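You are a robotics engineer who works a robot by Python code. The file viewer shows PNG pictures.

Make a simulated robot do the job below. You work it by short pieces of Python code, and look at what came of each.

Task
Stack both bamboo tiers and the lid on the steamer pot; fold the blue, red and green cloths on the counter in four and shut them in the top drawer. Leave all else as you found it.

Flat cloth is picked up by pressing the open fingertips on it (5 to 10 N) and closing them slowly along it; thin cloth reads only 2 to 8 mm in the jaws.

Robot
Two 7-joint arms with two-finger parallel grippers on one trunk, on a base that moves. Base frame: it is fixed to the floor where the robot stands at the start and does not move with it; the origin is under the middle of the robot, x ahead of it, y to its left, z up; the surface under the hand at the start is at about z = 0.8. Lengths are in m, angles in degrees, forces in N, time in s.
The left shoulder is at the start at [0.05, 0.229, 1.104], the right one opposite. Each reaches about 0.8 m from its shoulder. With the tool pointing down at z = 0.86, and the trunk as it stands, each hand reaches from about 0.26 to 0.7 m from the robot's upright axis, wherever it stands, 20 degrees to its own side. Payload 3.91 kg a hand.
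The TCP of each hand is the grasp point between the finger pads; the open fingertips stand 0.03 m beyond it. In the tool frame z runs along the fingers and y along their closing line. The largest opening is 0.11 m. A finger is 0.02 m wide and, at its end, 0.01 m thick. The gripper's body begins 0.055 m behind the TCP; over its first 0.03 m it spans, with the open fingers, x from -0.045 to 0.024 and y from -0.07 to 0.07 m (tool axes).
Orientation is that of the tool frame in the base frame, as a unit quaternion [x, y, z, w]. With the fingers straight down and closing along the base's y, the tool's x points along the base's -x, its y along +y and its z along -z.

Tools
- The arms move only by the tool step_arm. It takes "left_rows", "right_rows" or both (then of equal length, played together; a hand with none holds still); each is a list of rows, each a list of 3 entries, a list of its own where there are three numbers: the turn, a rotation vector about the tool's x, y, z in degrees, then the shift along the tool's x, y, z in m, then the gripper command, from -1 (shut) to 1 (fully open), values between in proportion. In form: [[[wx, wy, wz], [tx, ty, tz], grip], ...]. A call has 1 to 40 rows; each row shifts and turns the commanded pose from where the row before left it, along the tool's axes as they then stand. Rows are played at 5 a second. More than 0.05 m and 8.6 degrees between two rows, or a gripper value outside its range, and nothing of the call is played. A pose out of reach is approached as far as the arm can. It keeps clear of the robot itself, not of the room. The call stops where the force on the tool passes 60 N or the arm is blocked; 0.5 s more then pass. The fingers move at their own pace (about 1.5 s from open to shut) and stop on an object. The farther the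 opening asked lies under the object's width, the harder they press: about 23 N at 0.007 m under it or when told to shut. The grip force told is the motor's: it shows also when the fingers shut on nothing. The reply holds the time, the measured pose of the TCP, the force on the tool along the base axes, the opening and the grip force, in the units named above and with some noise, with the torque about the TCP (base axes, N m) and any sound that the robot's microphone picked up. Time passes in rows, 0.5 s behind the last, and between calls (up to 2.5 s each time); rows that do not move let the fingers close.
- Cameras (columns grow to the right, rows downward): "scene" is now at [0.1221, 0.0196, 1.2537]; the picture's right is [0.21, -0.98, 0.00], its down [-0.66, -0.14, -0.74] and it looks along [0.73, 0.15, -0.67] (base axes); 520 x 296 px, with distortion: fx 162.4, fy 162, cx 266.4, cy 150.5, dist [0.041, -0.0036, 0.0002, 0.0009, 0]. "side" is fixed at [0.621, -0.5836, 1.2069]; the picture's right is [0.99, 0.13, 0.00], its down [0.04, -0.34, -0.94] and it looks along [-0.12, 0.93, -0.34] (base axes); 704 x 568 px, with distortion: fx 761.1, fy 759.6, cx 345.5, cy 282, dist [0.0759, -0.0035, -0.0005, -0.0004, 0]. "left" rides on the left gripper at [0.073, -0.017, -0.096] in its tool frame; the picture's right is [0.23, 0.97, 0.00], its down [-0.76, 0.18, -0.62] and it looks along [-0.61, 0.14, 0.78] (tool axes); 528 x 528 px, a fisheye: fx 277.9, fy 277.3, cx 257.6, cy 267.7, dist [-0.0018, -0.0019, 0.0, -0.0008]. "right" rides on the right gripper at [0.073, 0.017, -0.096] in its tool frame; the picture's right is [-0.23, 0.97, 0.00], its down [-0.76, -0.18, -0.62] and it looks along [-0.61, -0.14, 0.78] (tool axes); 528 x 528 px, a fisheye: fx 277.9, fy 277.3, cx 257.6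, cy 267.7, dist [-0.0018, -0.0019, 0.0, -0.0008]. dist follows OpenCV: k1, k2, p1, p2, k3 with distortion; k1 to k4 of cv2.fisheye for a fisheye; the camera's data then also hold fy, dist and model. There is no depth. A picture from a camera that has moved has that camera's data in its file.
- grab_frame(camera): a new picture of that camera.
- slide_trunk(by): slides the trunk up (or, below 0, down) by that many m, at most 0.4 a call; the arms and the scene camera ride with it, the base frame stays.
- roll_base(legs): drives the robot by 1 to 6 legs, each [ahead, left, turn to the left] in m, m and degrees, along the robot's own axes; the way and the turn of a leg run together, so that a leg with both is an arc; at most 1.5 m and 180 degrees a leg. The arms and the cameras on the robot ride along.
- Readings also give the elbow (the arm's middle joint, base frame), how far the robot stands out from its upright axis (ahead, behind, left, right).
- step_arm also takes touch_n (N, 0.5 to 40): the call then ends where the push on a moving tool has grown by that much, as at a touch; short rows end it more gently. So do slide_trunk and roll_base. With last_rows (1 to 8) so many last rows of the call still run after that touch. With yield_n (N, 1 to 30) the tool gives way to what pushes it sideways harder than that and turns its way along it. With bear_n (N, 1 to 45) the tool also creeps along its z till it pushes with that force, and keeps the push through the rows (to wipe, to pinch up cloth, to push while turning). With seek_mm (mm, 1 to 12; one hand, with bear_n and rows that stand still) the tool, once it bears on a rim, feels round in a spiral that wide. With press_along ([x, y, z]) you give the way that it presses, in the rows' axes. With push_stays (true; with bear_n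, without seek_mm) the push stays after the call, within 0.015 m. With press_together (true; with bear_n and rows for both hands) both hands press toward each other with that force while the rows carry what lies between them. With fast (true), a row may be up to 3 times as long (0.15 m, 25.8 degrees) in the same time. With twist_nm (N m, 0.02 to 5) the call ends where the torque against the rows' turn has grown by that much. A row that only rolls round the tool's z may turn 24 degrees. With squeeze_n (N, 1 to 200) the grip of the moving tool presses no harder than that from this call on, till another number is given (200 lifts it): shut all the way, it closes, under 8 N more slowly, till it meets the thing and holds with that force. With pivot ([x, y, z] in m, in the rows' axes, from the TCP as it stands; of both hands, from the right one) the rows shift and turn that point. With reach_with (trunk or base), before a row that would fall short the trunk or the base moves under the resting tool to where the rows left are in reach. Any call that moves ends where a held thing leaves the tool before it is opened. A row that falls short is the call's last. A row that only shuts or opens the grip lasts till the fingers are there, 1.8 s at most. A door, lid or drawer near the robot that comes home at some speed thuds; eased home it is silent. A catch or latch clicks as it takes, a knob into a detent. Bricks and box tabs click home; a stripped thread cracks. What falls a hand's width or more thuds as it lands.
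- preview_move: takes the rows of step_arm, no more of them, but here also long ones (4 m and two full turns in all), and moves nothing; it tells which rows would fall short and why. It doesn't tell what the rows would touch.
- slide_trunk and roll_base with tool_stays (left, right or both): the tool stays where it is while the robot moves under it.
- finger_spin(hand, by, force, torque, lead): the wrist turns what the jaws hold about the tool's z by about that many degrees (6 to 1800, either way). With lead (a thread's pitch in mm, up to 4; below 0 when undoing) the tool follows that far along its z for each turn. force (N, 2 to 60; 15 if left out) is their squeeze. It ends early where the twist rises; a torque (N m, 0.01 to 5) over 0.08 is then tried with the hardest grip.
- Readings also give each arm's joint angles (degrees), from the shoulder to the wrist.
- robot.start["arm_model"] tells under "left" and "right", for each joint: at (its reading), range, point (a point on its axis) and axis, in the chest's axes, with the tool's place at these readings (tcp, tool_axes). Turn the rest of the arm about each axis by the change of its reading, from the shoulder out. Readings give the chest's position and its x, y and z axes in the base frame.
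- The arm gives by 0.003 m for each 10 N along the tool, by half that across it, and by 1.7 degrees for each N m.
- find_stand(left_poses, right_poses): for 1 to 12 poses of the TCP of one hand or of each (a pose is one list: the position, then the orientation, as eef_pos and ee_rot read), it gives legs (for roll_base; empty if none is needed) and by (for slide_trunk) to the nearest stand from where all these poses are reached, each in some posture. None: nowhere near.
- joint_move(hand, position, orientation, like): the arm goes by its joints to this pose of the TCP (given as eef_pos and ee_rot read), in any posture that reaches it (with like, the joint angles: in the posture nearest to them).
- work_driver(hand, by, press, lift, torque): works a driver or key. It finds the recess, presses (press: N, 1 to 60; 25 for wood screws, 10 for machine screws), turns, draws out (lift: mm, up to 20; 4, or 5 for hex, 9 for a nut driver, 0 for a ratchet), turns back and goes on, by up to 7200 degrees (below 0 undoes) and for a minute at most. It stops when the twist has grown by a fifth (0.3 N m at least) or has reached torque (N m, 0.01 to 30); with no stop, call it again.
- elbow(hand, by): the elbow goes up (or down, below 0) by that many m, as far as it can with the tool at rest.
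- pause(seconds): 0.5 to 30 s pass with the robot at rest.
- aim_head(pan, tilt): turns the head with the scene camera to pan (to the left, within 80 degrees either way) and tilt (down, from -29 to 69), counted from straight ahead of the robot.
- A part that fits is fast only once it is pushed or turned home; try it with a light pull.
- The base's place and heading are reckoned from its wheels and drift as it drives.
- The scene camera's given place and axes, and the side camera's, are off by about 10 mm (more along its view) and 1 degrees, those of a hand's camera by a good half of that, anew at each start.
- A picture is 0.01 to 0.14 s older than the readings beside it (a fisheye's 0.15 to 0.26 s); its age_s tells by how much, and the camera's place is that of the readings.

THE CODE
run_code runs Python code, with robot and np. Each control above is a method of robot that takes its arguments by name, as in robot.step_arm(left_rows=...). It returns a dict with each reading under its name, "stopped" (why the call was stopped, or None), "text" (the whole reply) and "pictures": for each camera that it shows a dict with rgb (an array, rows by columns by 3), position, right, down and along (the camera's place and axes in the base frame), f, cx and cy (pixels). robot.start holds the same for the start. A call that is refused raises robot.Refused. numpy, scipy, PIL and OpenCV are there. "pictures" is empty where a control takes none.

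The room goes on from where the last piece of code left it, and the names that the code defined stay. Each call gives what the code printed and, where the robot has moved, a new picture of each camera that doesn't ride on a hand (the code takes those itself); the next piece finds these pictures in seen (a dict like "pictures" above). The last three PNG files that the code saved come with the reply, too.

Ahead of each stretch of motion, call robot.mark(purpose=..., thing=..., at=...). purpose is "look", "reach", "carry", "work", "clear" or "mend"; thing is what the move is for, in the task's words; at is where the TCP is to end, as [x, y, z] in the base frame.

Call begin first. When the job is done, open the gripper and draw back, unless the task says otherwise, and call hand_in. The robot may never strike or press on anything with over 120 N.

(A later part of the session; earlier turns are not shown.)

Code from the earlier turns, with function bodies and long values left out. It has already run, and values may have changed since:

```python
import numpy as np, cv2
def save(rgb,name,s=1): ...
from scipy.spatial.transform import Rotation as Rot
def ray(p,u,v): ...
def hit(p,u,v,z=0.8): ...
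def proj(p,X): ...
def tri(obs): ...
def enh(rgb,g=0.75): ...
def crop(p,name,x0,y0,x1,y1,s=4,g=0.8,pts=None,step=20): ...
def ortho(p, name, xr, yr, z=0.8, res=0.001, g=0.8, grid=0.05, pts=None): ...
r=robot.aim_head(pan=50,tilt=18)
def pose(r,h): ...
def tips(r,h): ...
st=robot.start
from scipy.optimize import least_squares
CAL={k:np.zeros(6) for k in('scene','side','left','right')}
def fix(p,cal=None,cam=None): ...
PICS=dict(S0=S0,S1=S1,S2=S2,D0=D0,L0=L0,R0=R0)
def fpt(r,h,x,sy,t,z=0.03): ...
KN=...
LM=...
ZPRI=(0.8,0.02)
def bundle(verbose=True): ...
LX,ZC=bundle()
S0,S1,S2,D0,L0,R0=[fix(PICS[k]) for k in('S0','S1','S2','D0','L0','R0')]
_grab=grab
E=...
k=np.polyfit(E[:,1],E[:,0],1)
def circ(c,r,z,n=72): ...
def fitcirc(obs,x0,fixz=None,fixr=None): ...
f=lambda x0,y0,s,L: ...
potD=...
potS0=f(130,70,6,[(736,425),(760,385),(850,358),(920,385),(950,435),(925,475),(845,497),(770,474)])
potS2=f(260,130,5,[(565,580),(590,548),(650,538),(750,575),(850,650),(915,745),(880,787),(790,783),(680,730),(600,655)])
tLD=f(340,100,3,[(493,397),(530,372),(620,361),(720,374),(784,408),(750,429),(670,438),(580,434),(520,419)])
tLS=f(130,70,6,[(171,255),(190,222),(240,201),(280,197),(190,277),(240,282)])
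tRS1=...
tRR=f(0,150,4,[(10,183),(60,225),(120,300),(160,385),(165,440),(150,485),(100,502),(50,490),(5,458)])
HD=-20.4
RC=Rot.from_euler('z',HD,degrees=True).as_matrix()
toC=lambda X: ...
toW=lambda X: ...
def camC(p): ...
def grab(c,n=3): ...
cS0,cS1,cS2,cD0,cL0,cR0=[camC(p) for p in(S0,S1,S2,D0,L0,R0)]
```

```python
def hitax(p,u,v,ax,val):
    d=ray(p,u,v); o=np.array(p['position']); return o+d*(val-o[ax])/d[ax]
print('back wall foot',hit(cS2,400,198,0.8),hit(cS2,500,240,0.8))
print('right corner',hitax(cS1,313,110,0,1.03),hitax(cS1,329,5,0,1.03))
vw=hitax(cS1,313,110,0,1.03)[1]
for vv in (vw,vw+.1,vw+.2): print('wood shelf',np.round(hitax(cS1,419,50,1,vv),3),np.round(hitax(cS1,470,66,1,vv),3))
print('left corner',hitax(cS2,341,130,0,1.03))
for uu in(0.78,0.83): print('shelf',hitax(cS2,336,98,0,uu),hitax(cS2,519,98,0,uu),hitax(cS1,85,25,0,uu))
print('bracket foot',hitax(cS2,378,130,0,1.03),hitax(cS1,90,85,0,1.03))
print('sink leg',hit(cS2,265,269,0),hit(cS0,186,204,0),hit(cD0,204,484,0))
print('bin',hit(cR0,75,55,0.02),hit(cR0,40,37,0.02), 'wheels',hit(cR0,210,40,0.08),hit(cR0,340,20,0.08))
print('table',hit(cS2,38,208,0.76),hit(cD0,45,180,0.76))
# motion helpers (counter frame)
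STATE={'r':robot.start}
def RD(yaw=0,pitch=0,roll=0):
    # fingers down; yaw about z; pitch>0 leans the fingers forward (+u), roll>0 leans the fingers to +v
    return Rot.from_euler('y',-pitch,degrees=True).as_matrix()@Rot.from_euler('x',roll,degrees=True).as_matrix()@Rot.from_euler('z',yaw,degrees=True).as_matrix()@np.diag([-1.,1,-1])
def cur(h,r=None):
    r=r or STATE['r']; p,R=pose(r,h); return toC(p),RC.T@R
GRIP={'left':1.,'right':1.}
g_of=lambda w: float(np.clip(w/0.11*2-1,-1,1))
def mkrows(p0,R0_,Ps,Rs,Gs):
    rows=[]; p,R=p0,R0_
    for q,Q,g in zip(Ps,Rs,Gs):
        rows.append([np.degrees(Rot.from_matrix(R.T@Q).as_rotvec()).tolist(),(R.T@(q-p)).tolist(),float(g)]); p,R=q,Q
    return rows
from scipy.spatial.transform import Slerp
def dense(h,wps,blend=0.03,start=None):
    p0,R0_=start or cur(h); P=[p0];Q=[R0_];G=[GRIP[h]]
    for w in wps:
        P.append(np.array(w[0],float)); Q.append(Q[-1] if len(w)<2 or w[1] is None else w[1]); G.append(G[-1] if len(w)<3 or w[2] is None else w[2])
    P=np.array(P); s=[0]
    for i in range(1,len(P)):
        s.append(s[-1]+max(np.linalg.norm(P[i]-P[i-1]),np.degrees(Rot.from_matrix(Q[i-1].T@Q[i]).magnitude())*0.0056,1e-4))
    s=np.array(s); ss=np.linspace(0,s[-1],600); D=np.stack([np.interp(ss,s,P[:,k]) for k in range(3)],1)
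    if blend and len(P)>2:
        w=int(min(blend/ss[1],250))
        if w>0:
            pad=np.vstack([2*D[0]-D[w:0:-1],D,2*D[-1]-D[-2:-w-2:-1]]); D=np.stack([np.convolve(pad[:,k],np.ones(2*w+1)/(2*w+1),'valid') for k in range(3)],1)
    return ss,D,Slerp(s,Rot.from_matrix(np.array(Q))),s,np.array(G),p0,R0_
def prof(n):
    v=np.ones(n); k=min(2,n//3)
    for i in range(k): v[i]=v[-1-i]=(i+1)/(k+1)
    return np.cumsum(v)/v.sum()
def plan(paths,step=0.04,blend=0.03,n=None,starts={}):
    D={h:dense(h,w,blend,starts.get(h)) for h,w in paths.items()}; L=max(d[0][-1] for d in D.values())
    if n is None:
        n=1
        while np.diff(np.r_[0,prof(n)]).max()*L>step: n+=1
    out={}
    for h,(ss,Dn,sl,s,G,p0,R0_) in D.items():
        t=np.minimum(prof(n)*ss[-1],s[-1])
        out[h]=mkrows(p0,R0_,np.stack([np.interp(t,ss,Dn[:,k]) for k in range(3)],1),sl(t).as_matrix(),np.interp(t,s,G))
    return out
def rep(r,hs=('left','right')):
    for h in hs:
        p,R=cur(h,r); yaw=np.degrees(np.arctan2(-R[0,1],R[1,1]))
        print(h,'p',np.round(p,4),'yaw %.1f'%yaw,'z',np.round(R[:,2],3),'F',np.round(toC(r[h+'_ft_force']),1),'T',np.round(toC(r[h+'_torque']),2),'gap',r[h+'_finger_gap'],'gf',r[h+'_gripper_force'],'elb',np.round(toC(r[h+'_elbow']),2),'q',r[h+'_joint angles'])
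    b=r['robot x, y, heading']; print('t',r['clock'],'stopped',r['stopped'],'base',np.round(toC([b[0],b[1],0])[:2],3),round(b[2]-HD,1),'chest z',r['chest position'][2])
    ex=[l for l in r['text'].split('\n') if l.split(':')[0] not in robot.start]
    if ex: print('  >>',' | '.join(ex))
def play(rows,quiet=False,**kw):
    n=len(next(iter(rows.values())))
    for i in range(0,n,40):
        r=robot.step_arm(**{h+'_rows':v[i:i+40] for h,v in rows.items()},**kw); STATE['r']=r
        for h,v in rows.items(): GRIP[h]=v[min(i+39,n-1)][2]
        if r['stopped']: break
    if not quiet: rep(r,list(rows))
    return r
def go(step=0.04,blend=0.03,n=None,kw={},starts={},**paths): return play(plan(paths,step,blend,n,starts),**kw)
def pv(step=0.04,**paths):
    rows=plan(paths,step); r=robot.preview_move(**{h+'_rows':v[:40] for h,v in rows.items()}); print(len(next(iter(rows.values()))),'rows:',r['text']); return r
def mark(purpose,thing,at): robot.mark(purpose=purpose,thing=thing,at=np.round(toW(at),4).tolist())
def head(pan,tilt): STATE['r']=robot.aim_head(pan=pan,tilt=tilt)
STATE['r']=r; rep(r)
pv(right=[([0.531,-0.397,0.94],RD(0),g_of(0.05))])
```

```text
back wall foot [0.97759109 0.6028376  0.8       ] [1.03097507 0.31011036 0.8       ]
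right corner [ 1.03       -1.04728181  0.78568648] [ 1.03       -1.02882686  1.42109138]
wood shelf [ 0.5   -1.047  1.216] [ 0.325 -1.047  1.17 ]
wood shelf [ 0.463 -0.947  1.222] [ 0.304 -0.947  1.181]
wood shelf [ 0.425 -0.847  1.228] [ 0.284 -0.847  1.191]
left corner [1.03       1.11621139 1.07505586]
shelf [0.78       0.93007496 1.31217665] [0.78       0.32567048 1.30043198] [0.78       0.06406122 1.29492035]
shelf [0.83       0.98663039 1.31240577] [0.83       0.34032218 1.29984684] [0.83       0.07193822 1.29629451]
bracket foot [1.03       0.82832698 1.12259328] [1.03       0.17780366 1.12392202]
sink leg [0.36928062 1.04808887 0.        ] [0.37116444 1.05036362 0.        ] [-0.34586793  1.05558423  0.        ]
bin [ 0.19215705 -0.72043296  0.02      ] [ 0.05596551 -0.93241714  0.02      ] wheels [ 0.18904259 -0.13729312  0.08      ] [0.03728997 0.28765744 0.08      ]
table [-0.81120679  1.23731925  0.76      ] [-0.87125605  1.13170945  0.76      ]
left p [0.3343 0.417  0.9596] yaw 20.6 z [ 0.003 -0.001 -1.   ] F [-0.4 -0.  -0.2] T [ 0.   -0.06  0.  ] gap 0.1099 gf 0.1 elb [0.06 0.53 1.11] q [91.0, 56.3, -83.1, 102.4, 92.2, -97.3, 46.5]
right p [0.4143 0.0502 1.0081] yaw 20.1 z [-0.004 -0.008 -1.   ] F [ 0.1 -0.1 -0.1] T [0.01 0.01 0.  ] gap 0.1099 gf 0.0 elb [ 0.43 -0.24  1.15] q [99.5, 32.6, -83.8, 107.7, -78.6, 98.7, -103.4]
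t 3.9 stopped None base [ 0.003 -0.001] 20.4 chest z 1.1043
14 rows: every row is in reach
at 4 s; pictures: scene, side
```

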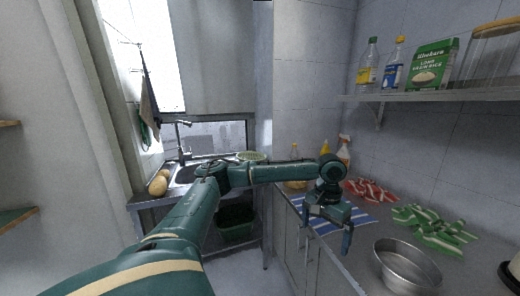

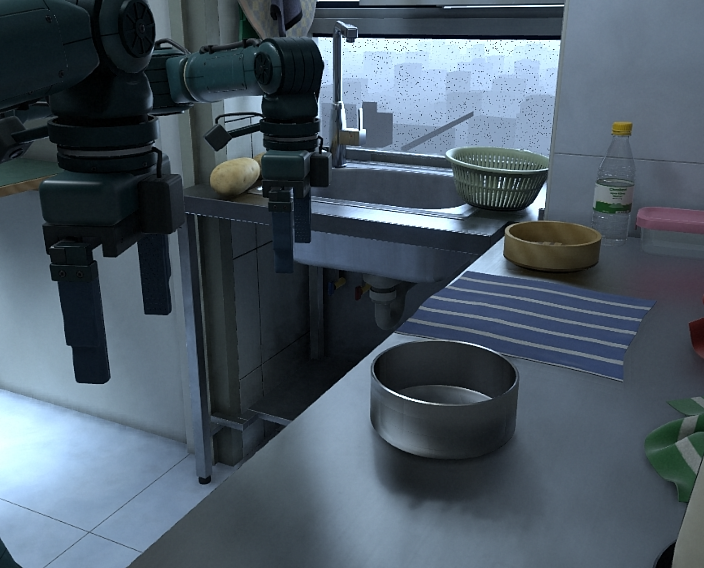

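```python
mark('reach','bamboo tier (right)',[0.531,-0.397,0.94])
head(-50,35)
r=go(right=[([0.531,-0.397,0.94],RD(0),g_of(0.05))])
R1=grab('right'); S3=grab('scene')
save(enh(R1['rgb']),'a.png',2); save(enh(S3['rgb']),'b.png',3)
```

```text
right p [ 0.5311 -0.3971  0.9403] yaw 0.0 z [ 0.  0. -1.] F [0.3 0.1 0. ] T [-0.01  0.04  0.  ] gap 0.0514 gf 0.1 elb [ 0.24 -0.48  1.1 ] q [89.4, 91.8, -84.1, 92.1, -89.8, 95.2, -159.3]
t 9.4 stopped None base [ 0.003 -0.001] 20.4 chest z 1.101
  >> right joints allow a turn about the tool's z of: [330.0, -10.0]
at 9 s; pictures: scene, side, a.png, b.png
```

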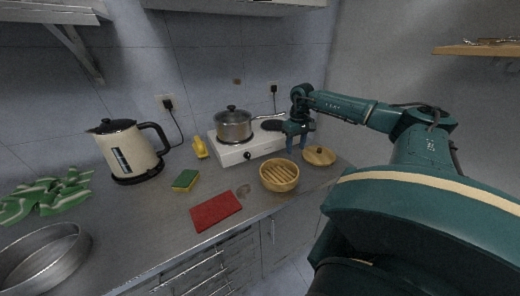

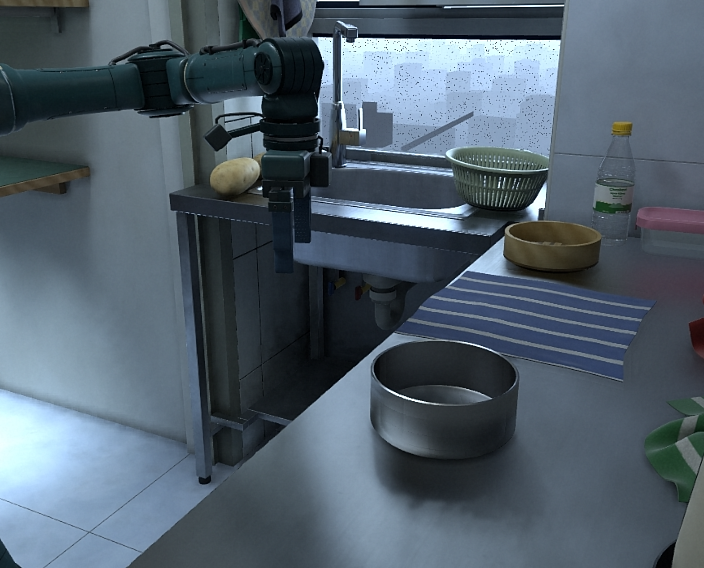

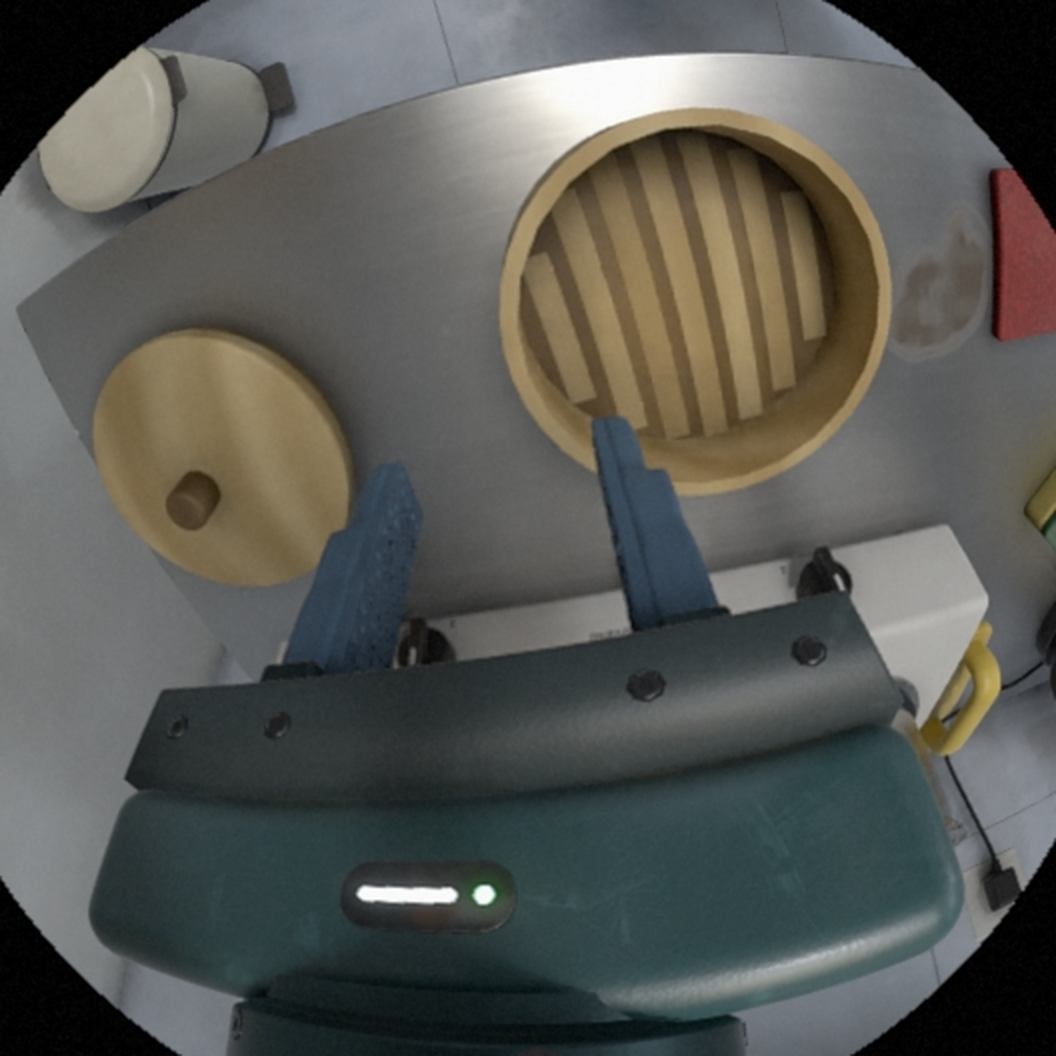

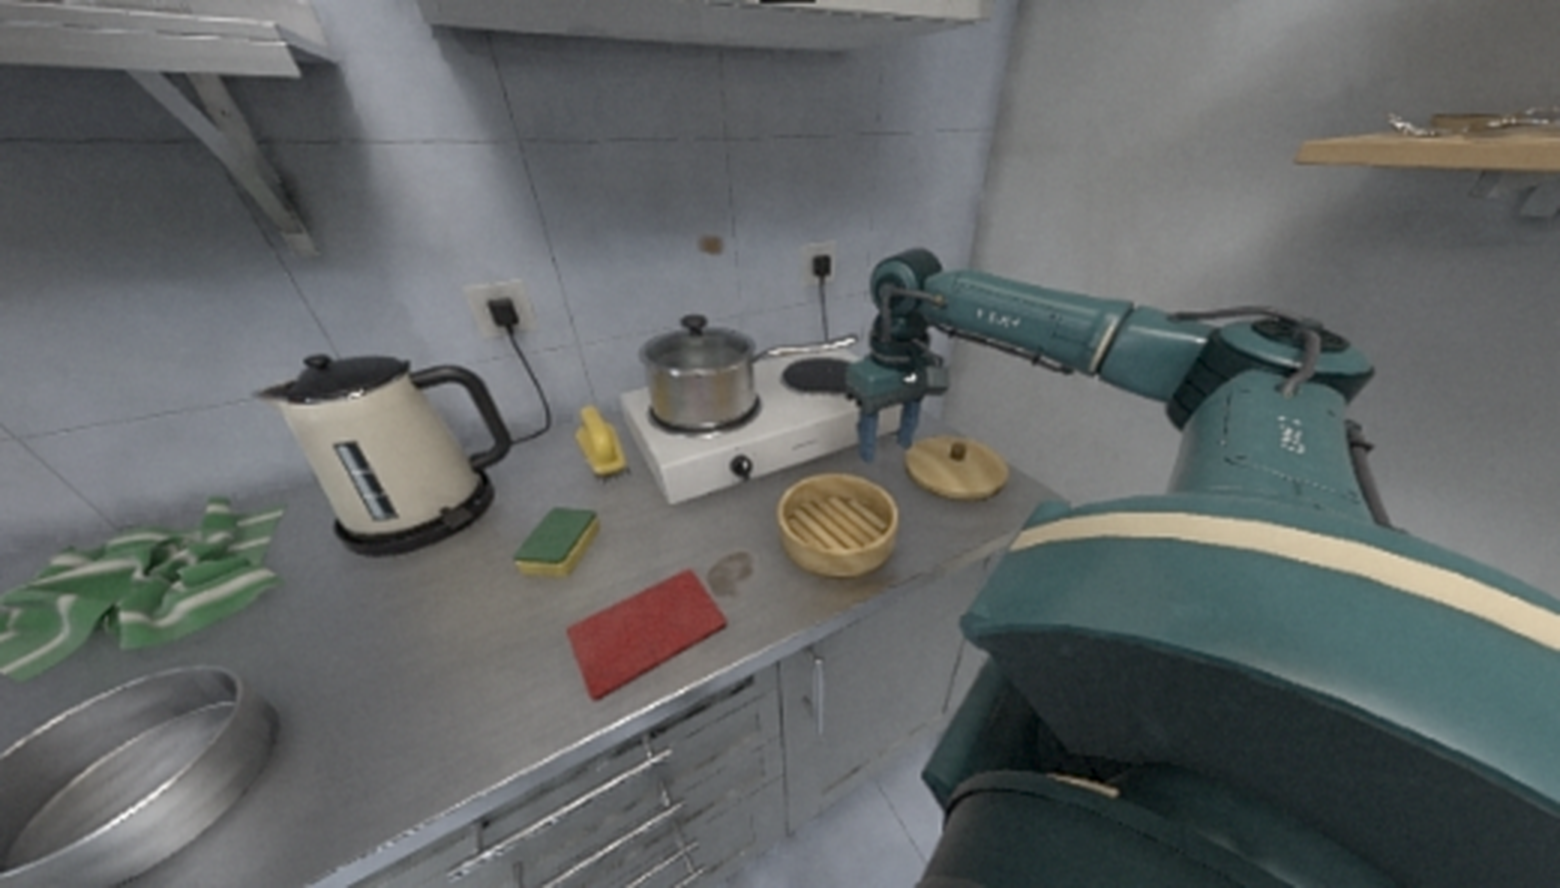

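```python
def edgepts(p,c,r,z,w=4,sign=0,ch=None,n=72,mask=None,thr=4):
    # sub-pixel edge points near the projected circle; sign: +1 brighter outward, -1 darker outward
    im=p['rgb'].astype(np.float32); G=im.mean(2) if ch is None else ch(im)
    G=cv2.GaussianBlur(G.astype(np.float32),(0,0),0.7)
    A=proj(p,circ(c,r,z,n)); out=[]
    C=proj(p,[[c[0],c[1],z]])[0]
    for i in range(n):
        if mask is not None and not mask(360*i/n): continue
        t=A[(i+1)%n]-A[i-1]; nrm=np.array([t[1],-t[0]]); nrm/=np.linalg.norm(nrm)
        if nrm@(A[i]-C)<0: nrm=-nrm
        s=np.arange(-w,w+.01,.25); P=(A[i]+s[:,None]*nrm).astype(np.float32)
        if P.min()<1 or P[:,0].max()>G.shape[1]-2 or P[:,1].max()>G.shape[0]-2: continue
        v=cv2.remap(G,P[None,:,0].copy(),P[None,:,1].copy(),cv2.INTER_CUBIC)[0]; d=np.gradient(v)*4
        d=np.abs(d) if sign==0 else d*sign; j=np.argmax(d)
        if 0<j<len(s)-1 and d[j]>thr: out.append(tuple(P[j].astype(float)))
    return out
f2=lambda s,L:[(a/s-.5,b/s-.5) for a,b in L]
tR=f2(2,[(501,310),(510,240),(560,163),(630,119),(700,108),(780,124),(850,182),(882,245),(891,305),(875,375),(830,440),(765,482),(705,495),(550,440),(515,380)])
tS=f2(3,[(777,514),(795,487),(835,474),(880,487),(899,517),(880,545),(843,553),(800,543)])
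x,e=fitcirc([(R1,tR),(S3,tS),(cS1,tRS1)],[0.53,-0.32,0.078,0.85]); print('tier',x,e)
tI=f2(2,[(520,305),(535,235),(580,172),(640,137),(700,129),(770,143),(835,192),(868,250),(877,305),(862,370),(820,430),(760,470),(705,483),(560,423),(530,370)])
print('inner',fitcirc([(R1,tI)],x,fixz=x[3]))
kn,e=tri([(R1,187/2-.5,508/2-.5),(S3,958/3-.5,446/3-.5)]); print('knob',kn,e)
ld=f2(2,[(94,425),(115,368),(165,334),(225,342),(290,382),(340,450),(335,550),(260,587),(185,568),(120,505)])
ldS=f2(3,[(905,456),(930,436),(985,445),(1008,470),(985,492),(940,486)])
print('lid',fitcirc([(R1,ld),(S3,ldS)],[0.55,-0.58,0.078,0.82]))
crop(R1,'a.png',230,40,460,260,s=5,pts=circ(x[:2],x[2],x[3]))
crop(R1,'b.png',30,150,200,310,s=6)
crop(S3,'c.png',250,130,345,200,s=12,pts=circ(x[:2],x[2],x[3],24),step=10)
```

```text
tier [ 0.5206 -0.3163  0.078   0.8508] 0.45
inner (array([ 0.5207, -0.3168,  0.0708,  0.8508]), np.float64(0.63))
knob [ 0.54543152 -0.54979477  0.85846807] [array([-0.7,  0.1]), array([-0.1,  0.1])]
lid (array([ 0.5497, -0.5564,  0.0759,  0.8235]), np.float64(0.88))
at 9 s; pictures: a.png, b.png, c.png
```

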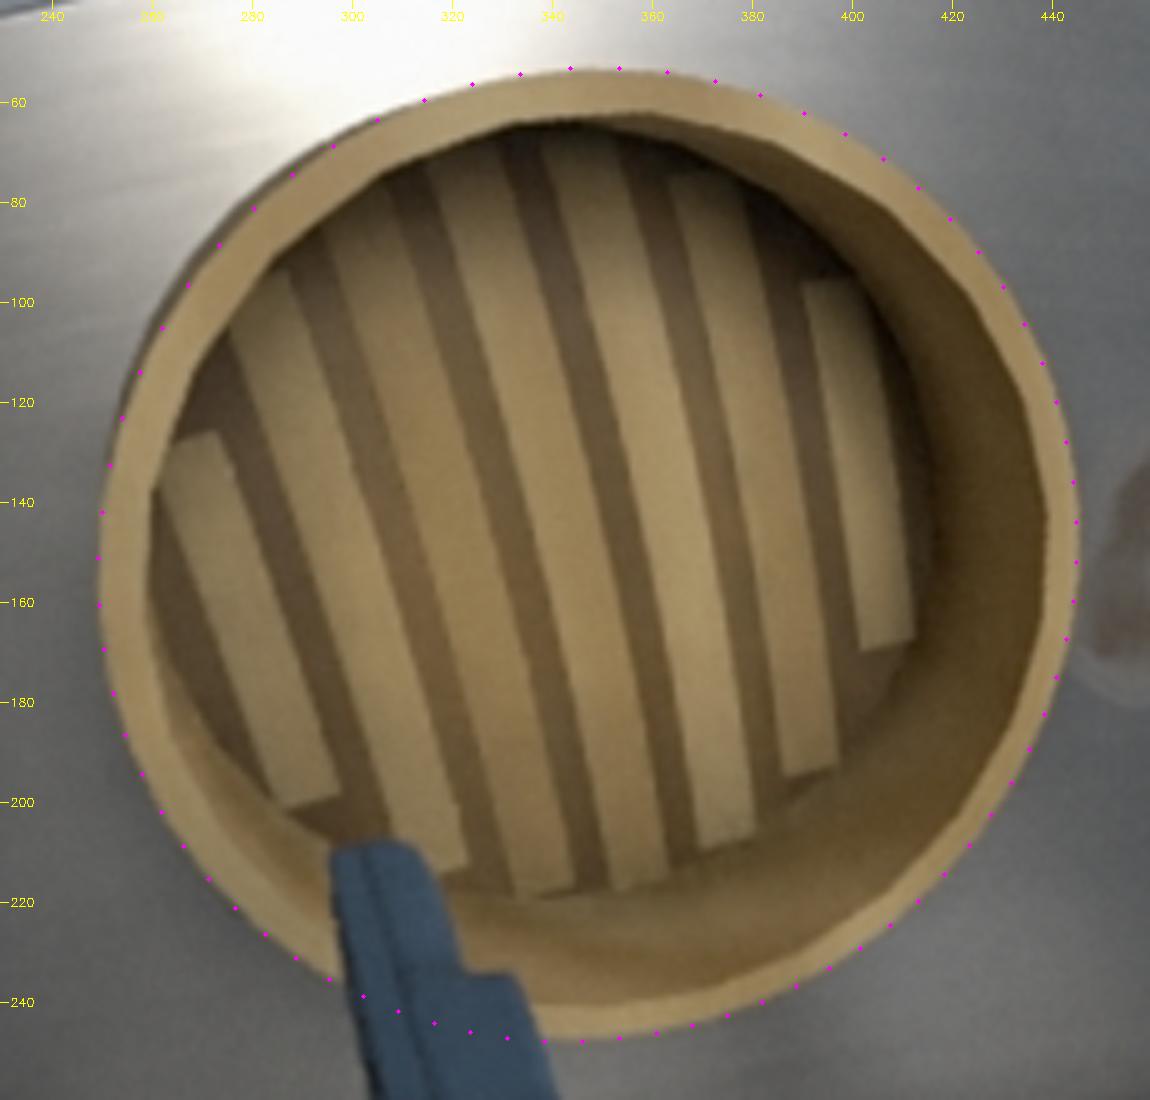

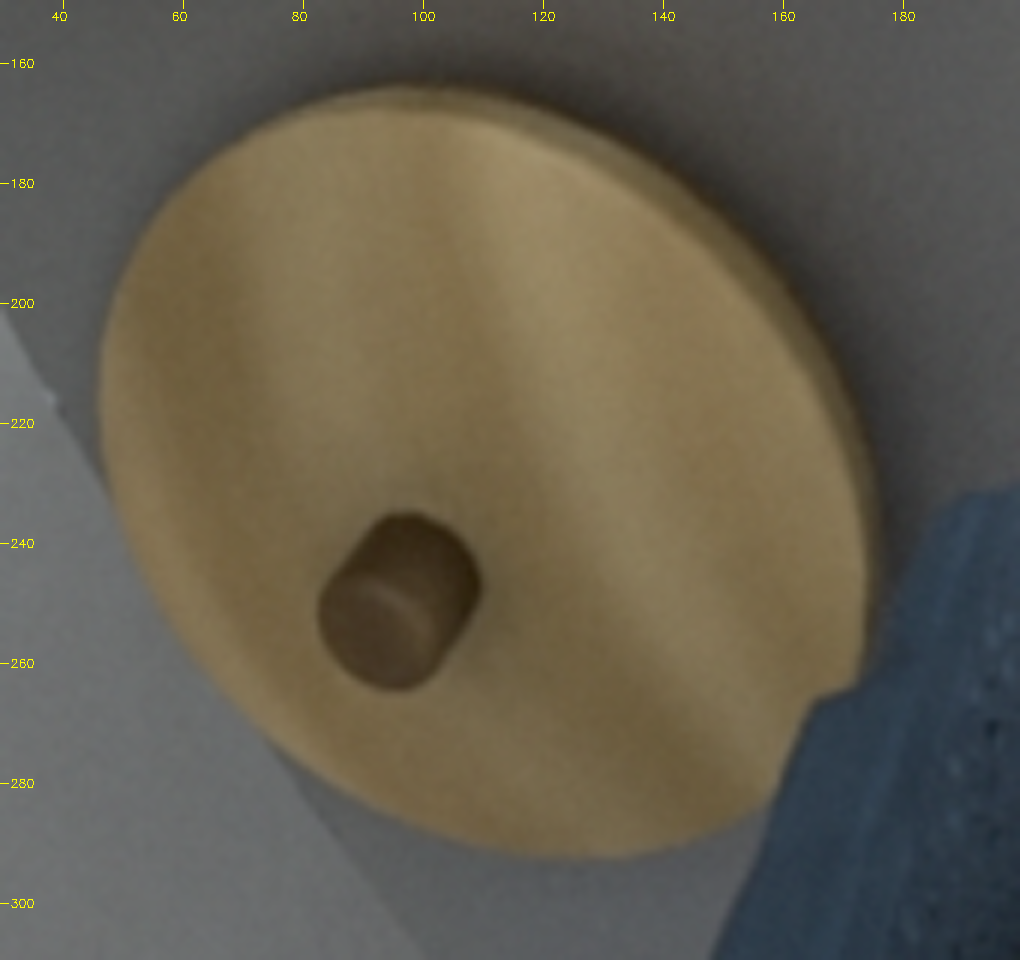

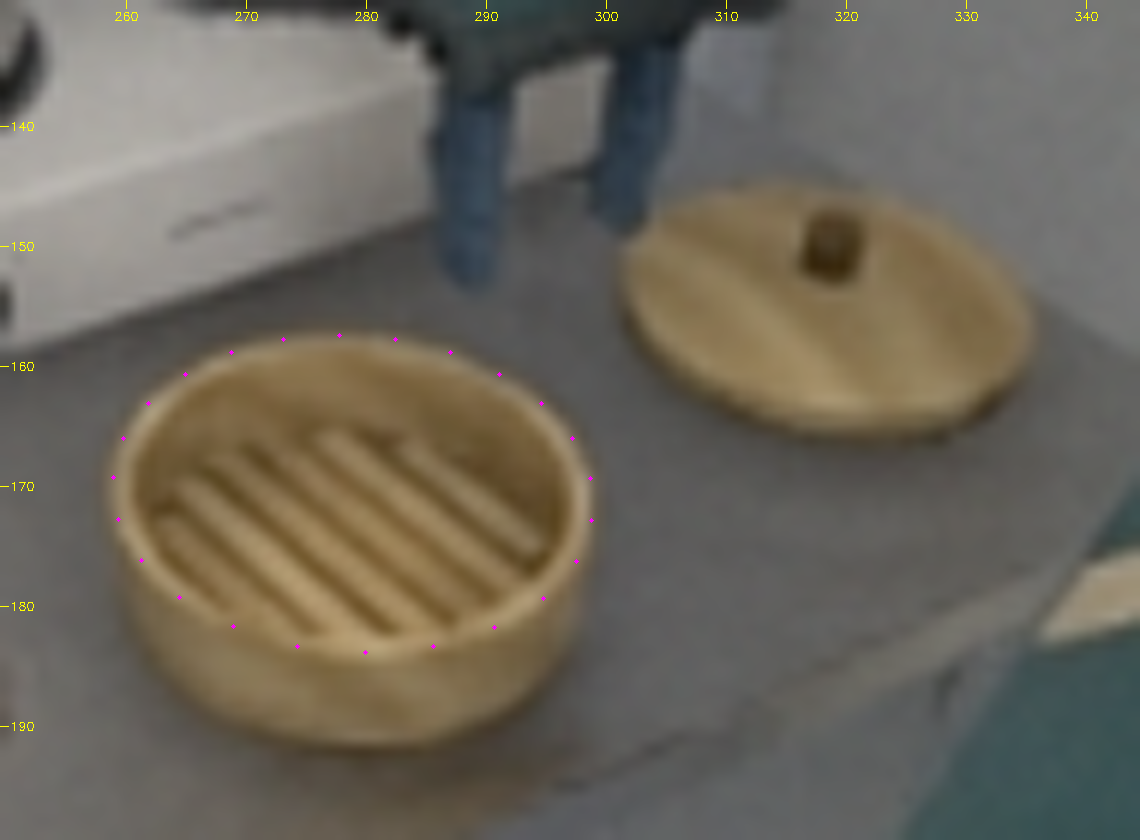

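```python
tp=np.array([0.5206,-0.3908,0.857])
mark('reach','bamboo tier (right)',tp)
r=go(right=[(tp+[0,0,0.04],RD(0),g_of(0.04)),(tp,None,g_of(0.036))],step=0.025,blend=0.015)
print(r['text'][-200:])
if not r['stopped'] and abs(r['right_ft_force'][2])<3:
    r=play({'right':[[[0,0,0],[0,0,0],-1]]})
    R2=grab('right'); save(enh(R2['rgb']),'a.png',2)
```

```text
right p [ 0.5212 -0.3903  0.857 ] yaw 0.0 z [ 0.001 -0.004 -1.   ] F [ 0.2 -0.   0. ] T [0.   0.02 0.01] gap 0.0355 gf 0.0 elb [ 0.24 -0.49  1.1 ] q [80.6, 92.5, -90.7, 94.9, -90.6, 79.9, -157.1]
t 10.7 stopped None base [ 0.003 -0.001] 20.4 chest z 1.101
  >> right joints allow a turn about the tool's z of: [330.0, -10.0]
 heading: [0.0028, -0.0021, -0.0]
stands out: [0.51, 0.3, 0.54, 0.61]
chest position: [0.0001, 0.0, 1.101]
chest axes: [[1.0, 0.0, 0.0], [0.0, 1.0, 0.0], [0.0, 0.0, 1.0]]
head pan, tilt: [-50.0, 34.9]
right p [ 0.521  -0.3907  0.8571] yaw 0.0 z [ 0.001 -0.004 -1.   ] F [0.1 0.  0. ] T [-0.02  0.02 -0.01] gap 0.0044 gf 23.3 elb [ 0.24 -0.49  1.1 ] q [80.5, 92.6, -90.7, 94.9, -90.6, 79.9, -157.2]
t 11.7 stopped None base [ 0.003 -0.001] 20.4 chest z 1.101
  >> left_mean force: [-0.02, 0.11, -0.1] | right_mean force: [0.04, 0.01, 0.04] | right joints allow a turn about the tool's z of: [330.0, -10.0]
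at 12 s; pictures: scene, side, a.png
```

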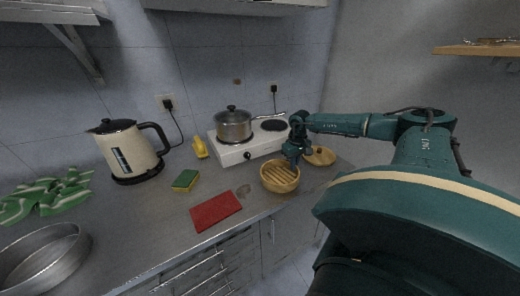

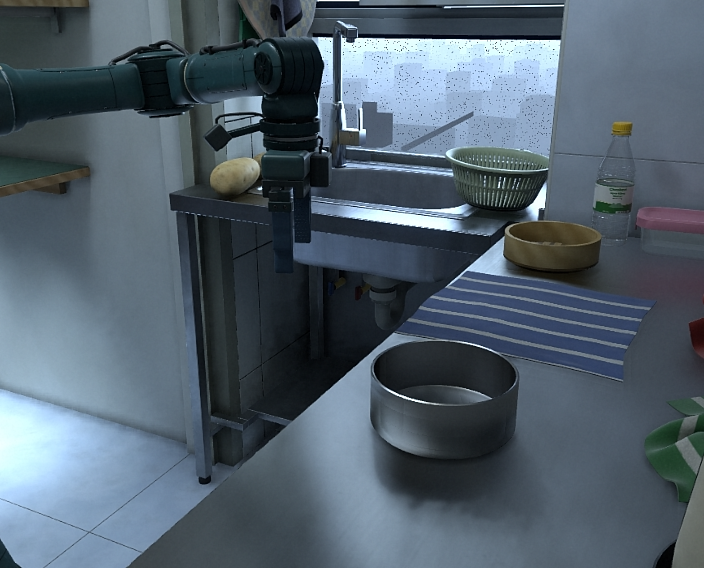

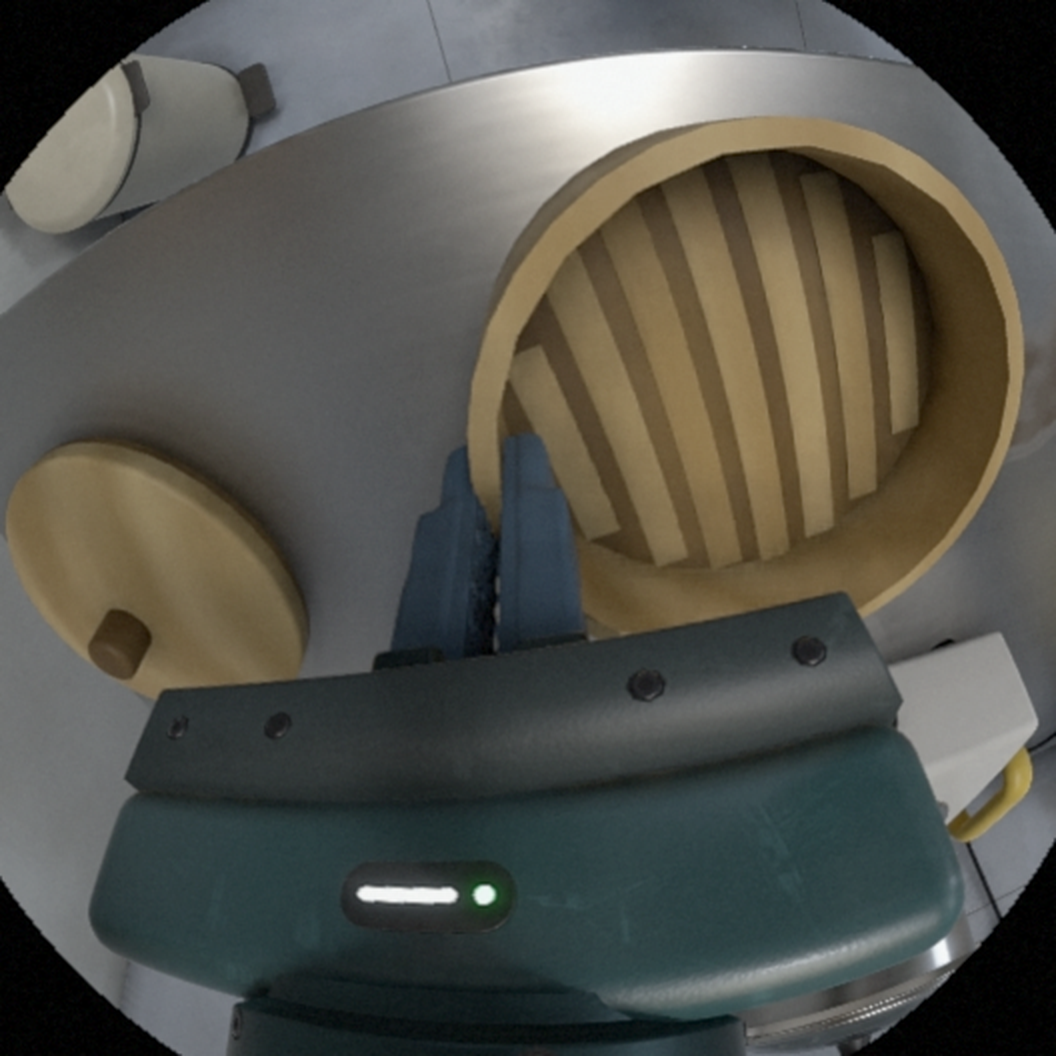

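```python
def base(r=None):
    b=(r or STATE['r'])['robot x, y, heading']; return np.r_[toC([b[0],b[1],0])[:2],b[2]-HD]
def rel(p,b=None):
    b=base() if b is None else b
    return np.r_[b[:2],0]+Rot.from_euler('z',b[2],degrees=True).apply(p)
def leg(t,b=None):
    b=base() if b is None else np.array(b,float)
    d=Rot.from_euler('z',-b[2],degrees=True).apply([t[0]-b[0],t[1]-b[1],0])[:2]; th=np.radians(t[2]-b[2])
    if abs(th)>1e-4:
        V=np.array([[np.sin(th),-(1-np.cos(th))],[1-np.cos(th),np.sin(th)]])/th; d=np.linalg.solve(V,d)
    return [float(d[0]),float(d[1]),float(np.degrees(th))]
def drive(*ts,**kw):
    legs=[];b=None
    for t in ts: legs.append(leg(t,b)); b=t
    r=robot.roll_base(legs=legs,**kw); STATE['r']=r; rep(r); return r
mark('carry','bamboo tier (right)',[0.557,0.26,0.965])
p,R=cur('right')
r=go(right=[(p+[0,0,0.09],None,-1),(rel([0.447,-0.26,0.965]),RD(20.4),-1)],step=0.035,blend=0.035)
R3=grab('right'); save(enh(R3['rgb']),'a.png',1.5)
if r['right_finger_gap']>0.002 and not r['stopped']:
    head(-22,48)
    r=drive((0.11,0.52,0))
    R4=grab('right'); D1=grab('side'); S4=grab('scene'); save(enh(R4['rgb']),'b.png',2); save(enh(S4['rgb']),'c.png',3)
```

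```text
right p [ 0.512  -0.0892  0.9656] yaw 20.6 z [ 0.004  0.001 -1.   ] F [ 0.2 -0.2 -1.2] T [-0.05 -0.01  0.  ] gap 0.0044 gf 23.2 elb [ 0.39 -0.36  1.1 ] q [86.5, 55.5, -76.6, 105.2, -89.3, 100.5, -130.7]
t 14.9 stopped None base [ 0.003 -0.001] 20.4 chest z 1.1068
  >> right joints allow a turn about the tool's z of: [300.0, -40.0]
left p [0.5651 0.7908 0.9594] yaw -0.2 z [ 0.002 -0.002 -1.   ] F [ 0.2  0.2 -0.1] T [-0.04  0.03  0.  ] gap 0.1099 gf 0.0 elb [0.35 0.99 1.11] q [90.8, 56.3, -83.3, 102.4, 92.0, -97.0, 46.5]
right p [0.5519 0.2541 0.9654] yaw -0.2 z [ 0.004  0.003 -1.   ] F [ 0.3 -0.2 -1.2] T [-0.05  0.03  0.  ] gap 0.0044 gf 23.3 elb [0.34 0.04 1.1 ] q [86.5, 55.6, -76.6, 105.2, -89.3, 100.5, -130.7]
t 21.1 stopped None base [0.105 0.521] -0.4 chest z 1.1068
at 21 s; pictures: scene, side, a.png, b.png, c.png
```

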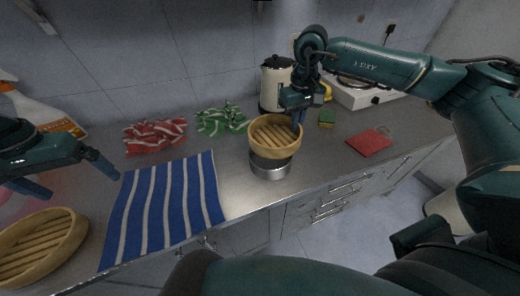

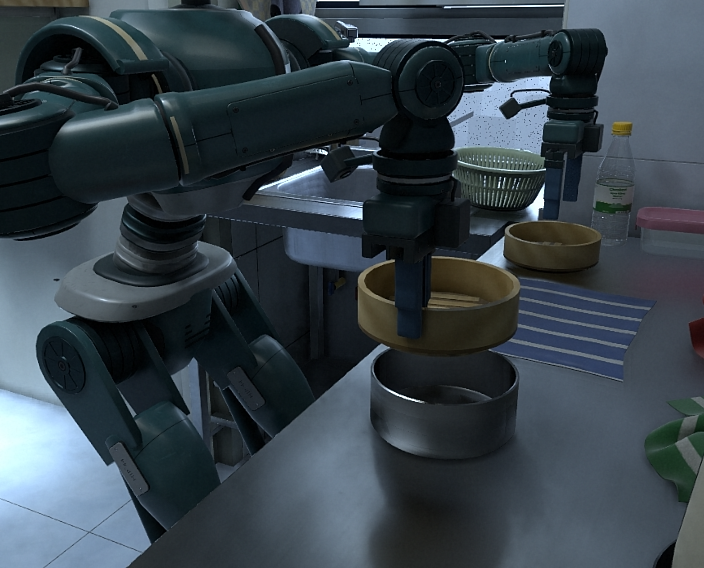

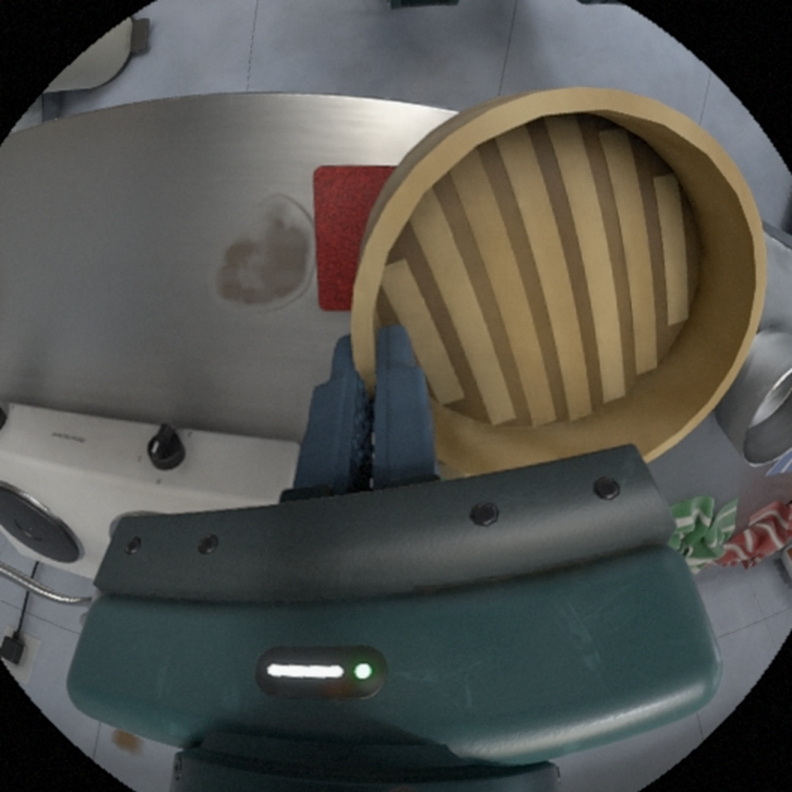

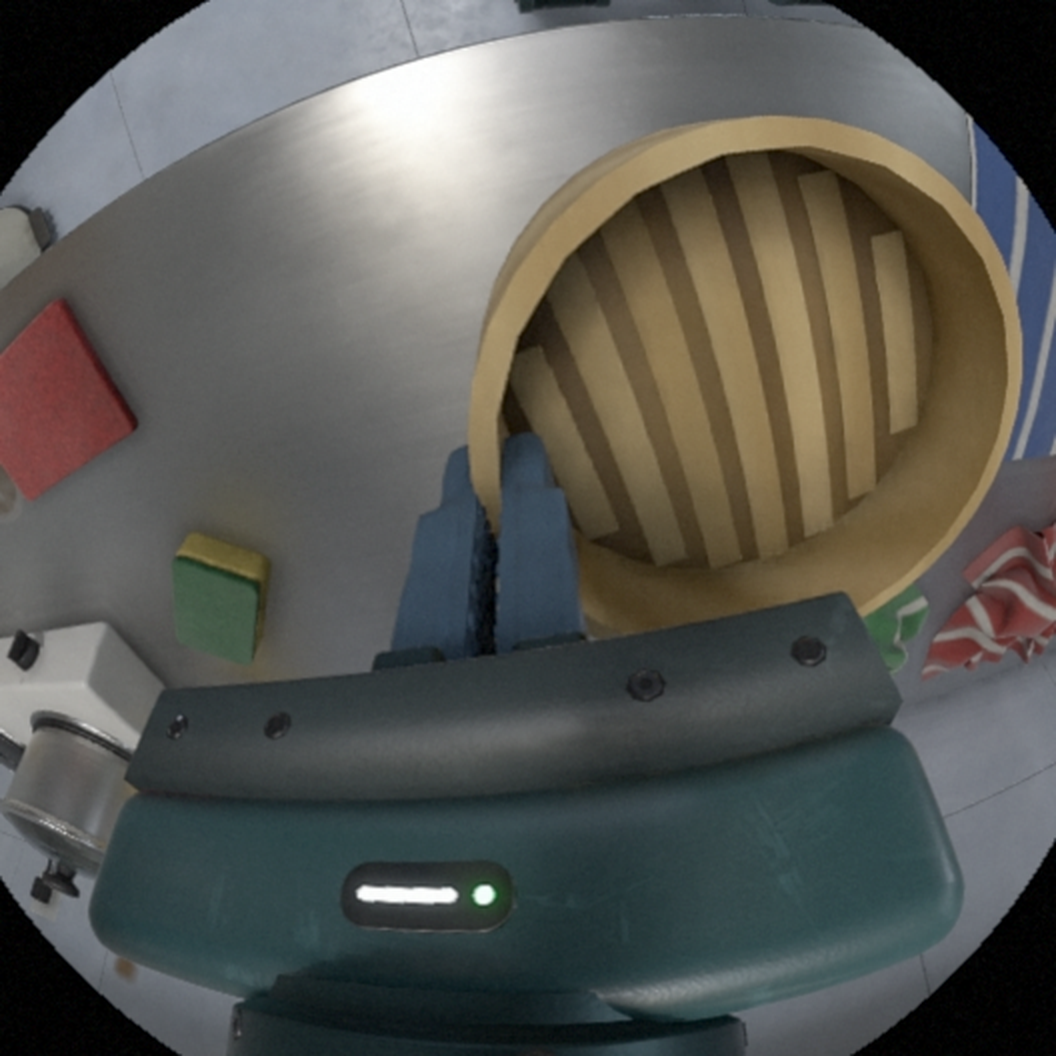

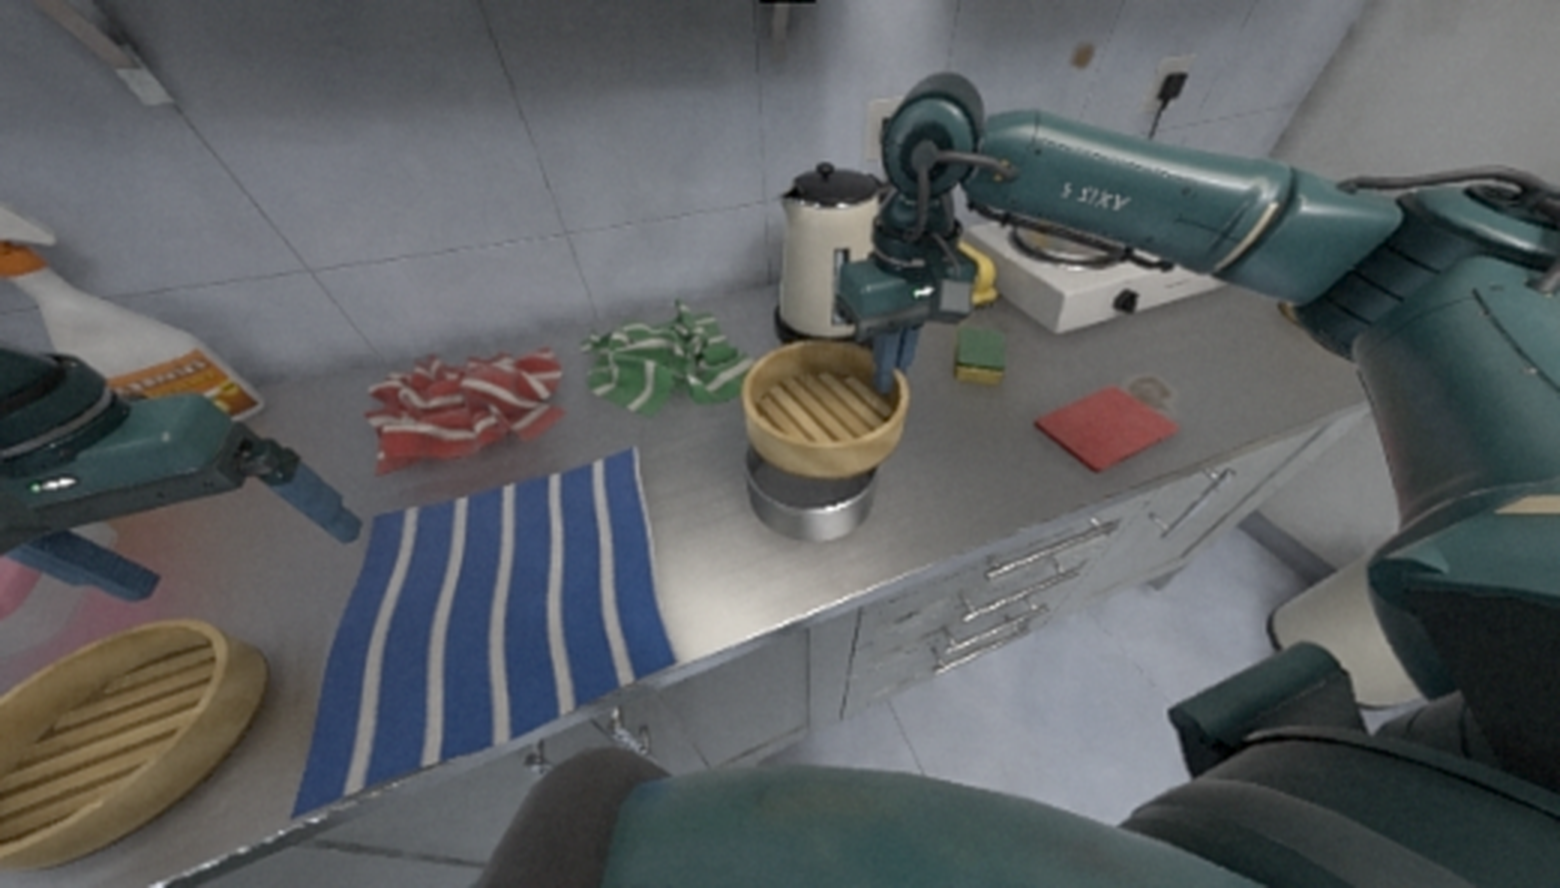

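```python
p,R=cur('right')
tR4=f2(2,[(470,410),(480,350),(545,235),(620,160),(700,127),(780,116),(860,128),(950,190),(1000,265),(1022,360),(1005,460),(960,535),(900,592)])
tR4=tR4[:2]+tR4[4:]
x,e=fitcirc([(R4,tR4)],[0.55,0.33,0.078,0.959],fixr=0.078); print('tier by hand cam',x,e, 'rel',x[:2]-p[:2],x[3]-p[2])
def refit(ps,x,w=3,fixz=None,fixr=None,masks=None,sign=0,ch=None,it=2):
    for _ in range(it):
        obs=[(q,edgepts(q,x[:2],x[2],x[3],w=w,sign=sign,ch=ch,mask=None if masks is None else masks[i])) for i,q in enumerate(ps)]
        x,e=fitcirc(obs,x,fixz,fixr)
        if fixz is not None: x[3]=fixz
        if fixr is not None: x[2]=fixr
    return x,e,[len(o[1]) for o in obs]
potC=np.r_[toC([0.6388,0.1203,0])[:2],0.074,0.861]
pts=np.vstack([circ(x[:2],0.078,x[3],48),circ(potC[:2],0.074,0.861,48),circ(potC[:2],0.074,0.801,48),[toC(t) for t in tips(STATE['r'],'right')],[toC(t) for t in tips(STATE['r'],'left')]])
crop(D1,'a.png',340,180,600,470,s=4,pts=pts)
crop(S4,'b.png',235,105,315,190,s=12,pts=pts,step=10)
ortho(S4,'c.png',(0.35,1.05),(-0.2,1.1),res=0.001,grid=0.1,pts=[toC(LX[n]) for n in LX])
```

```text
tier by hand cam [0.5487 0.3277 0.078  0.9592] 0.91 rel [-0.00323456  0.07357268] -0.006199999999999872
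at 21 s; pictures: a.png, b.png, c.png
```

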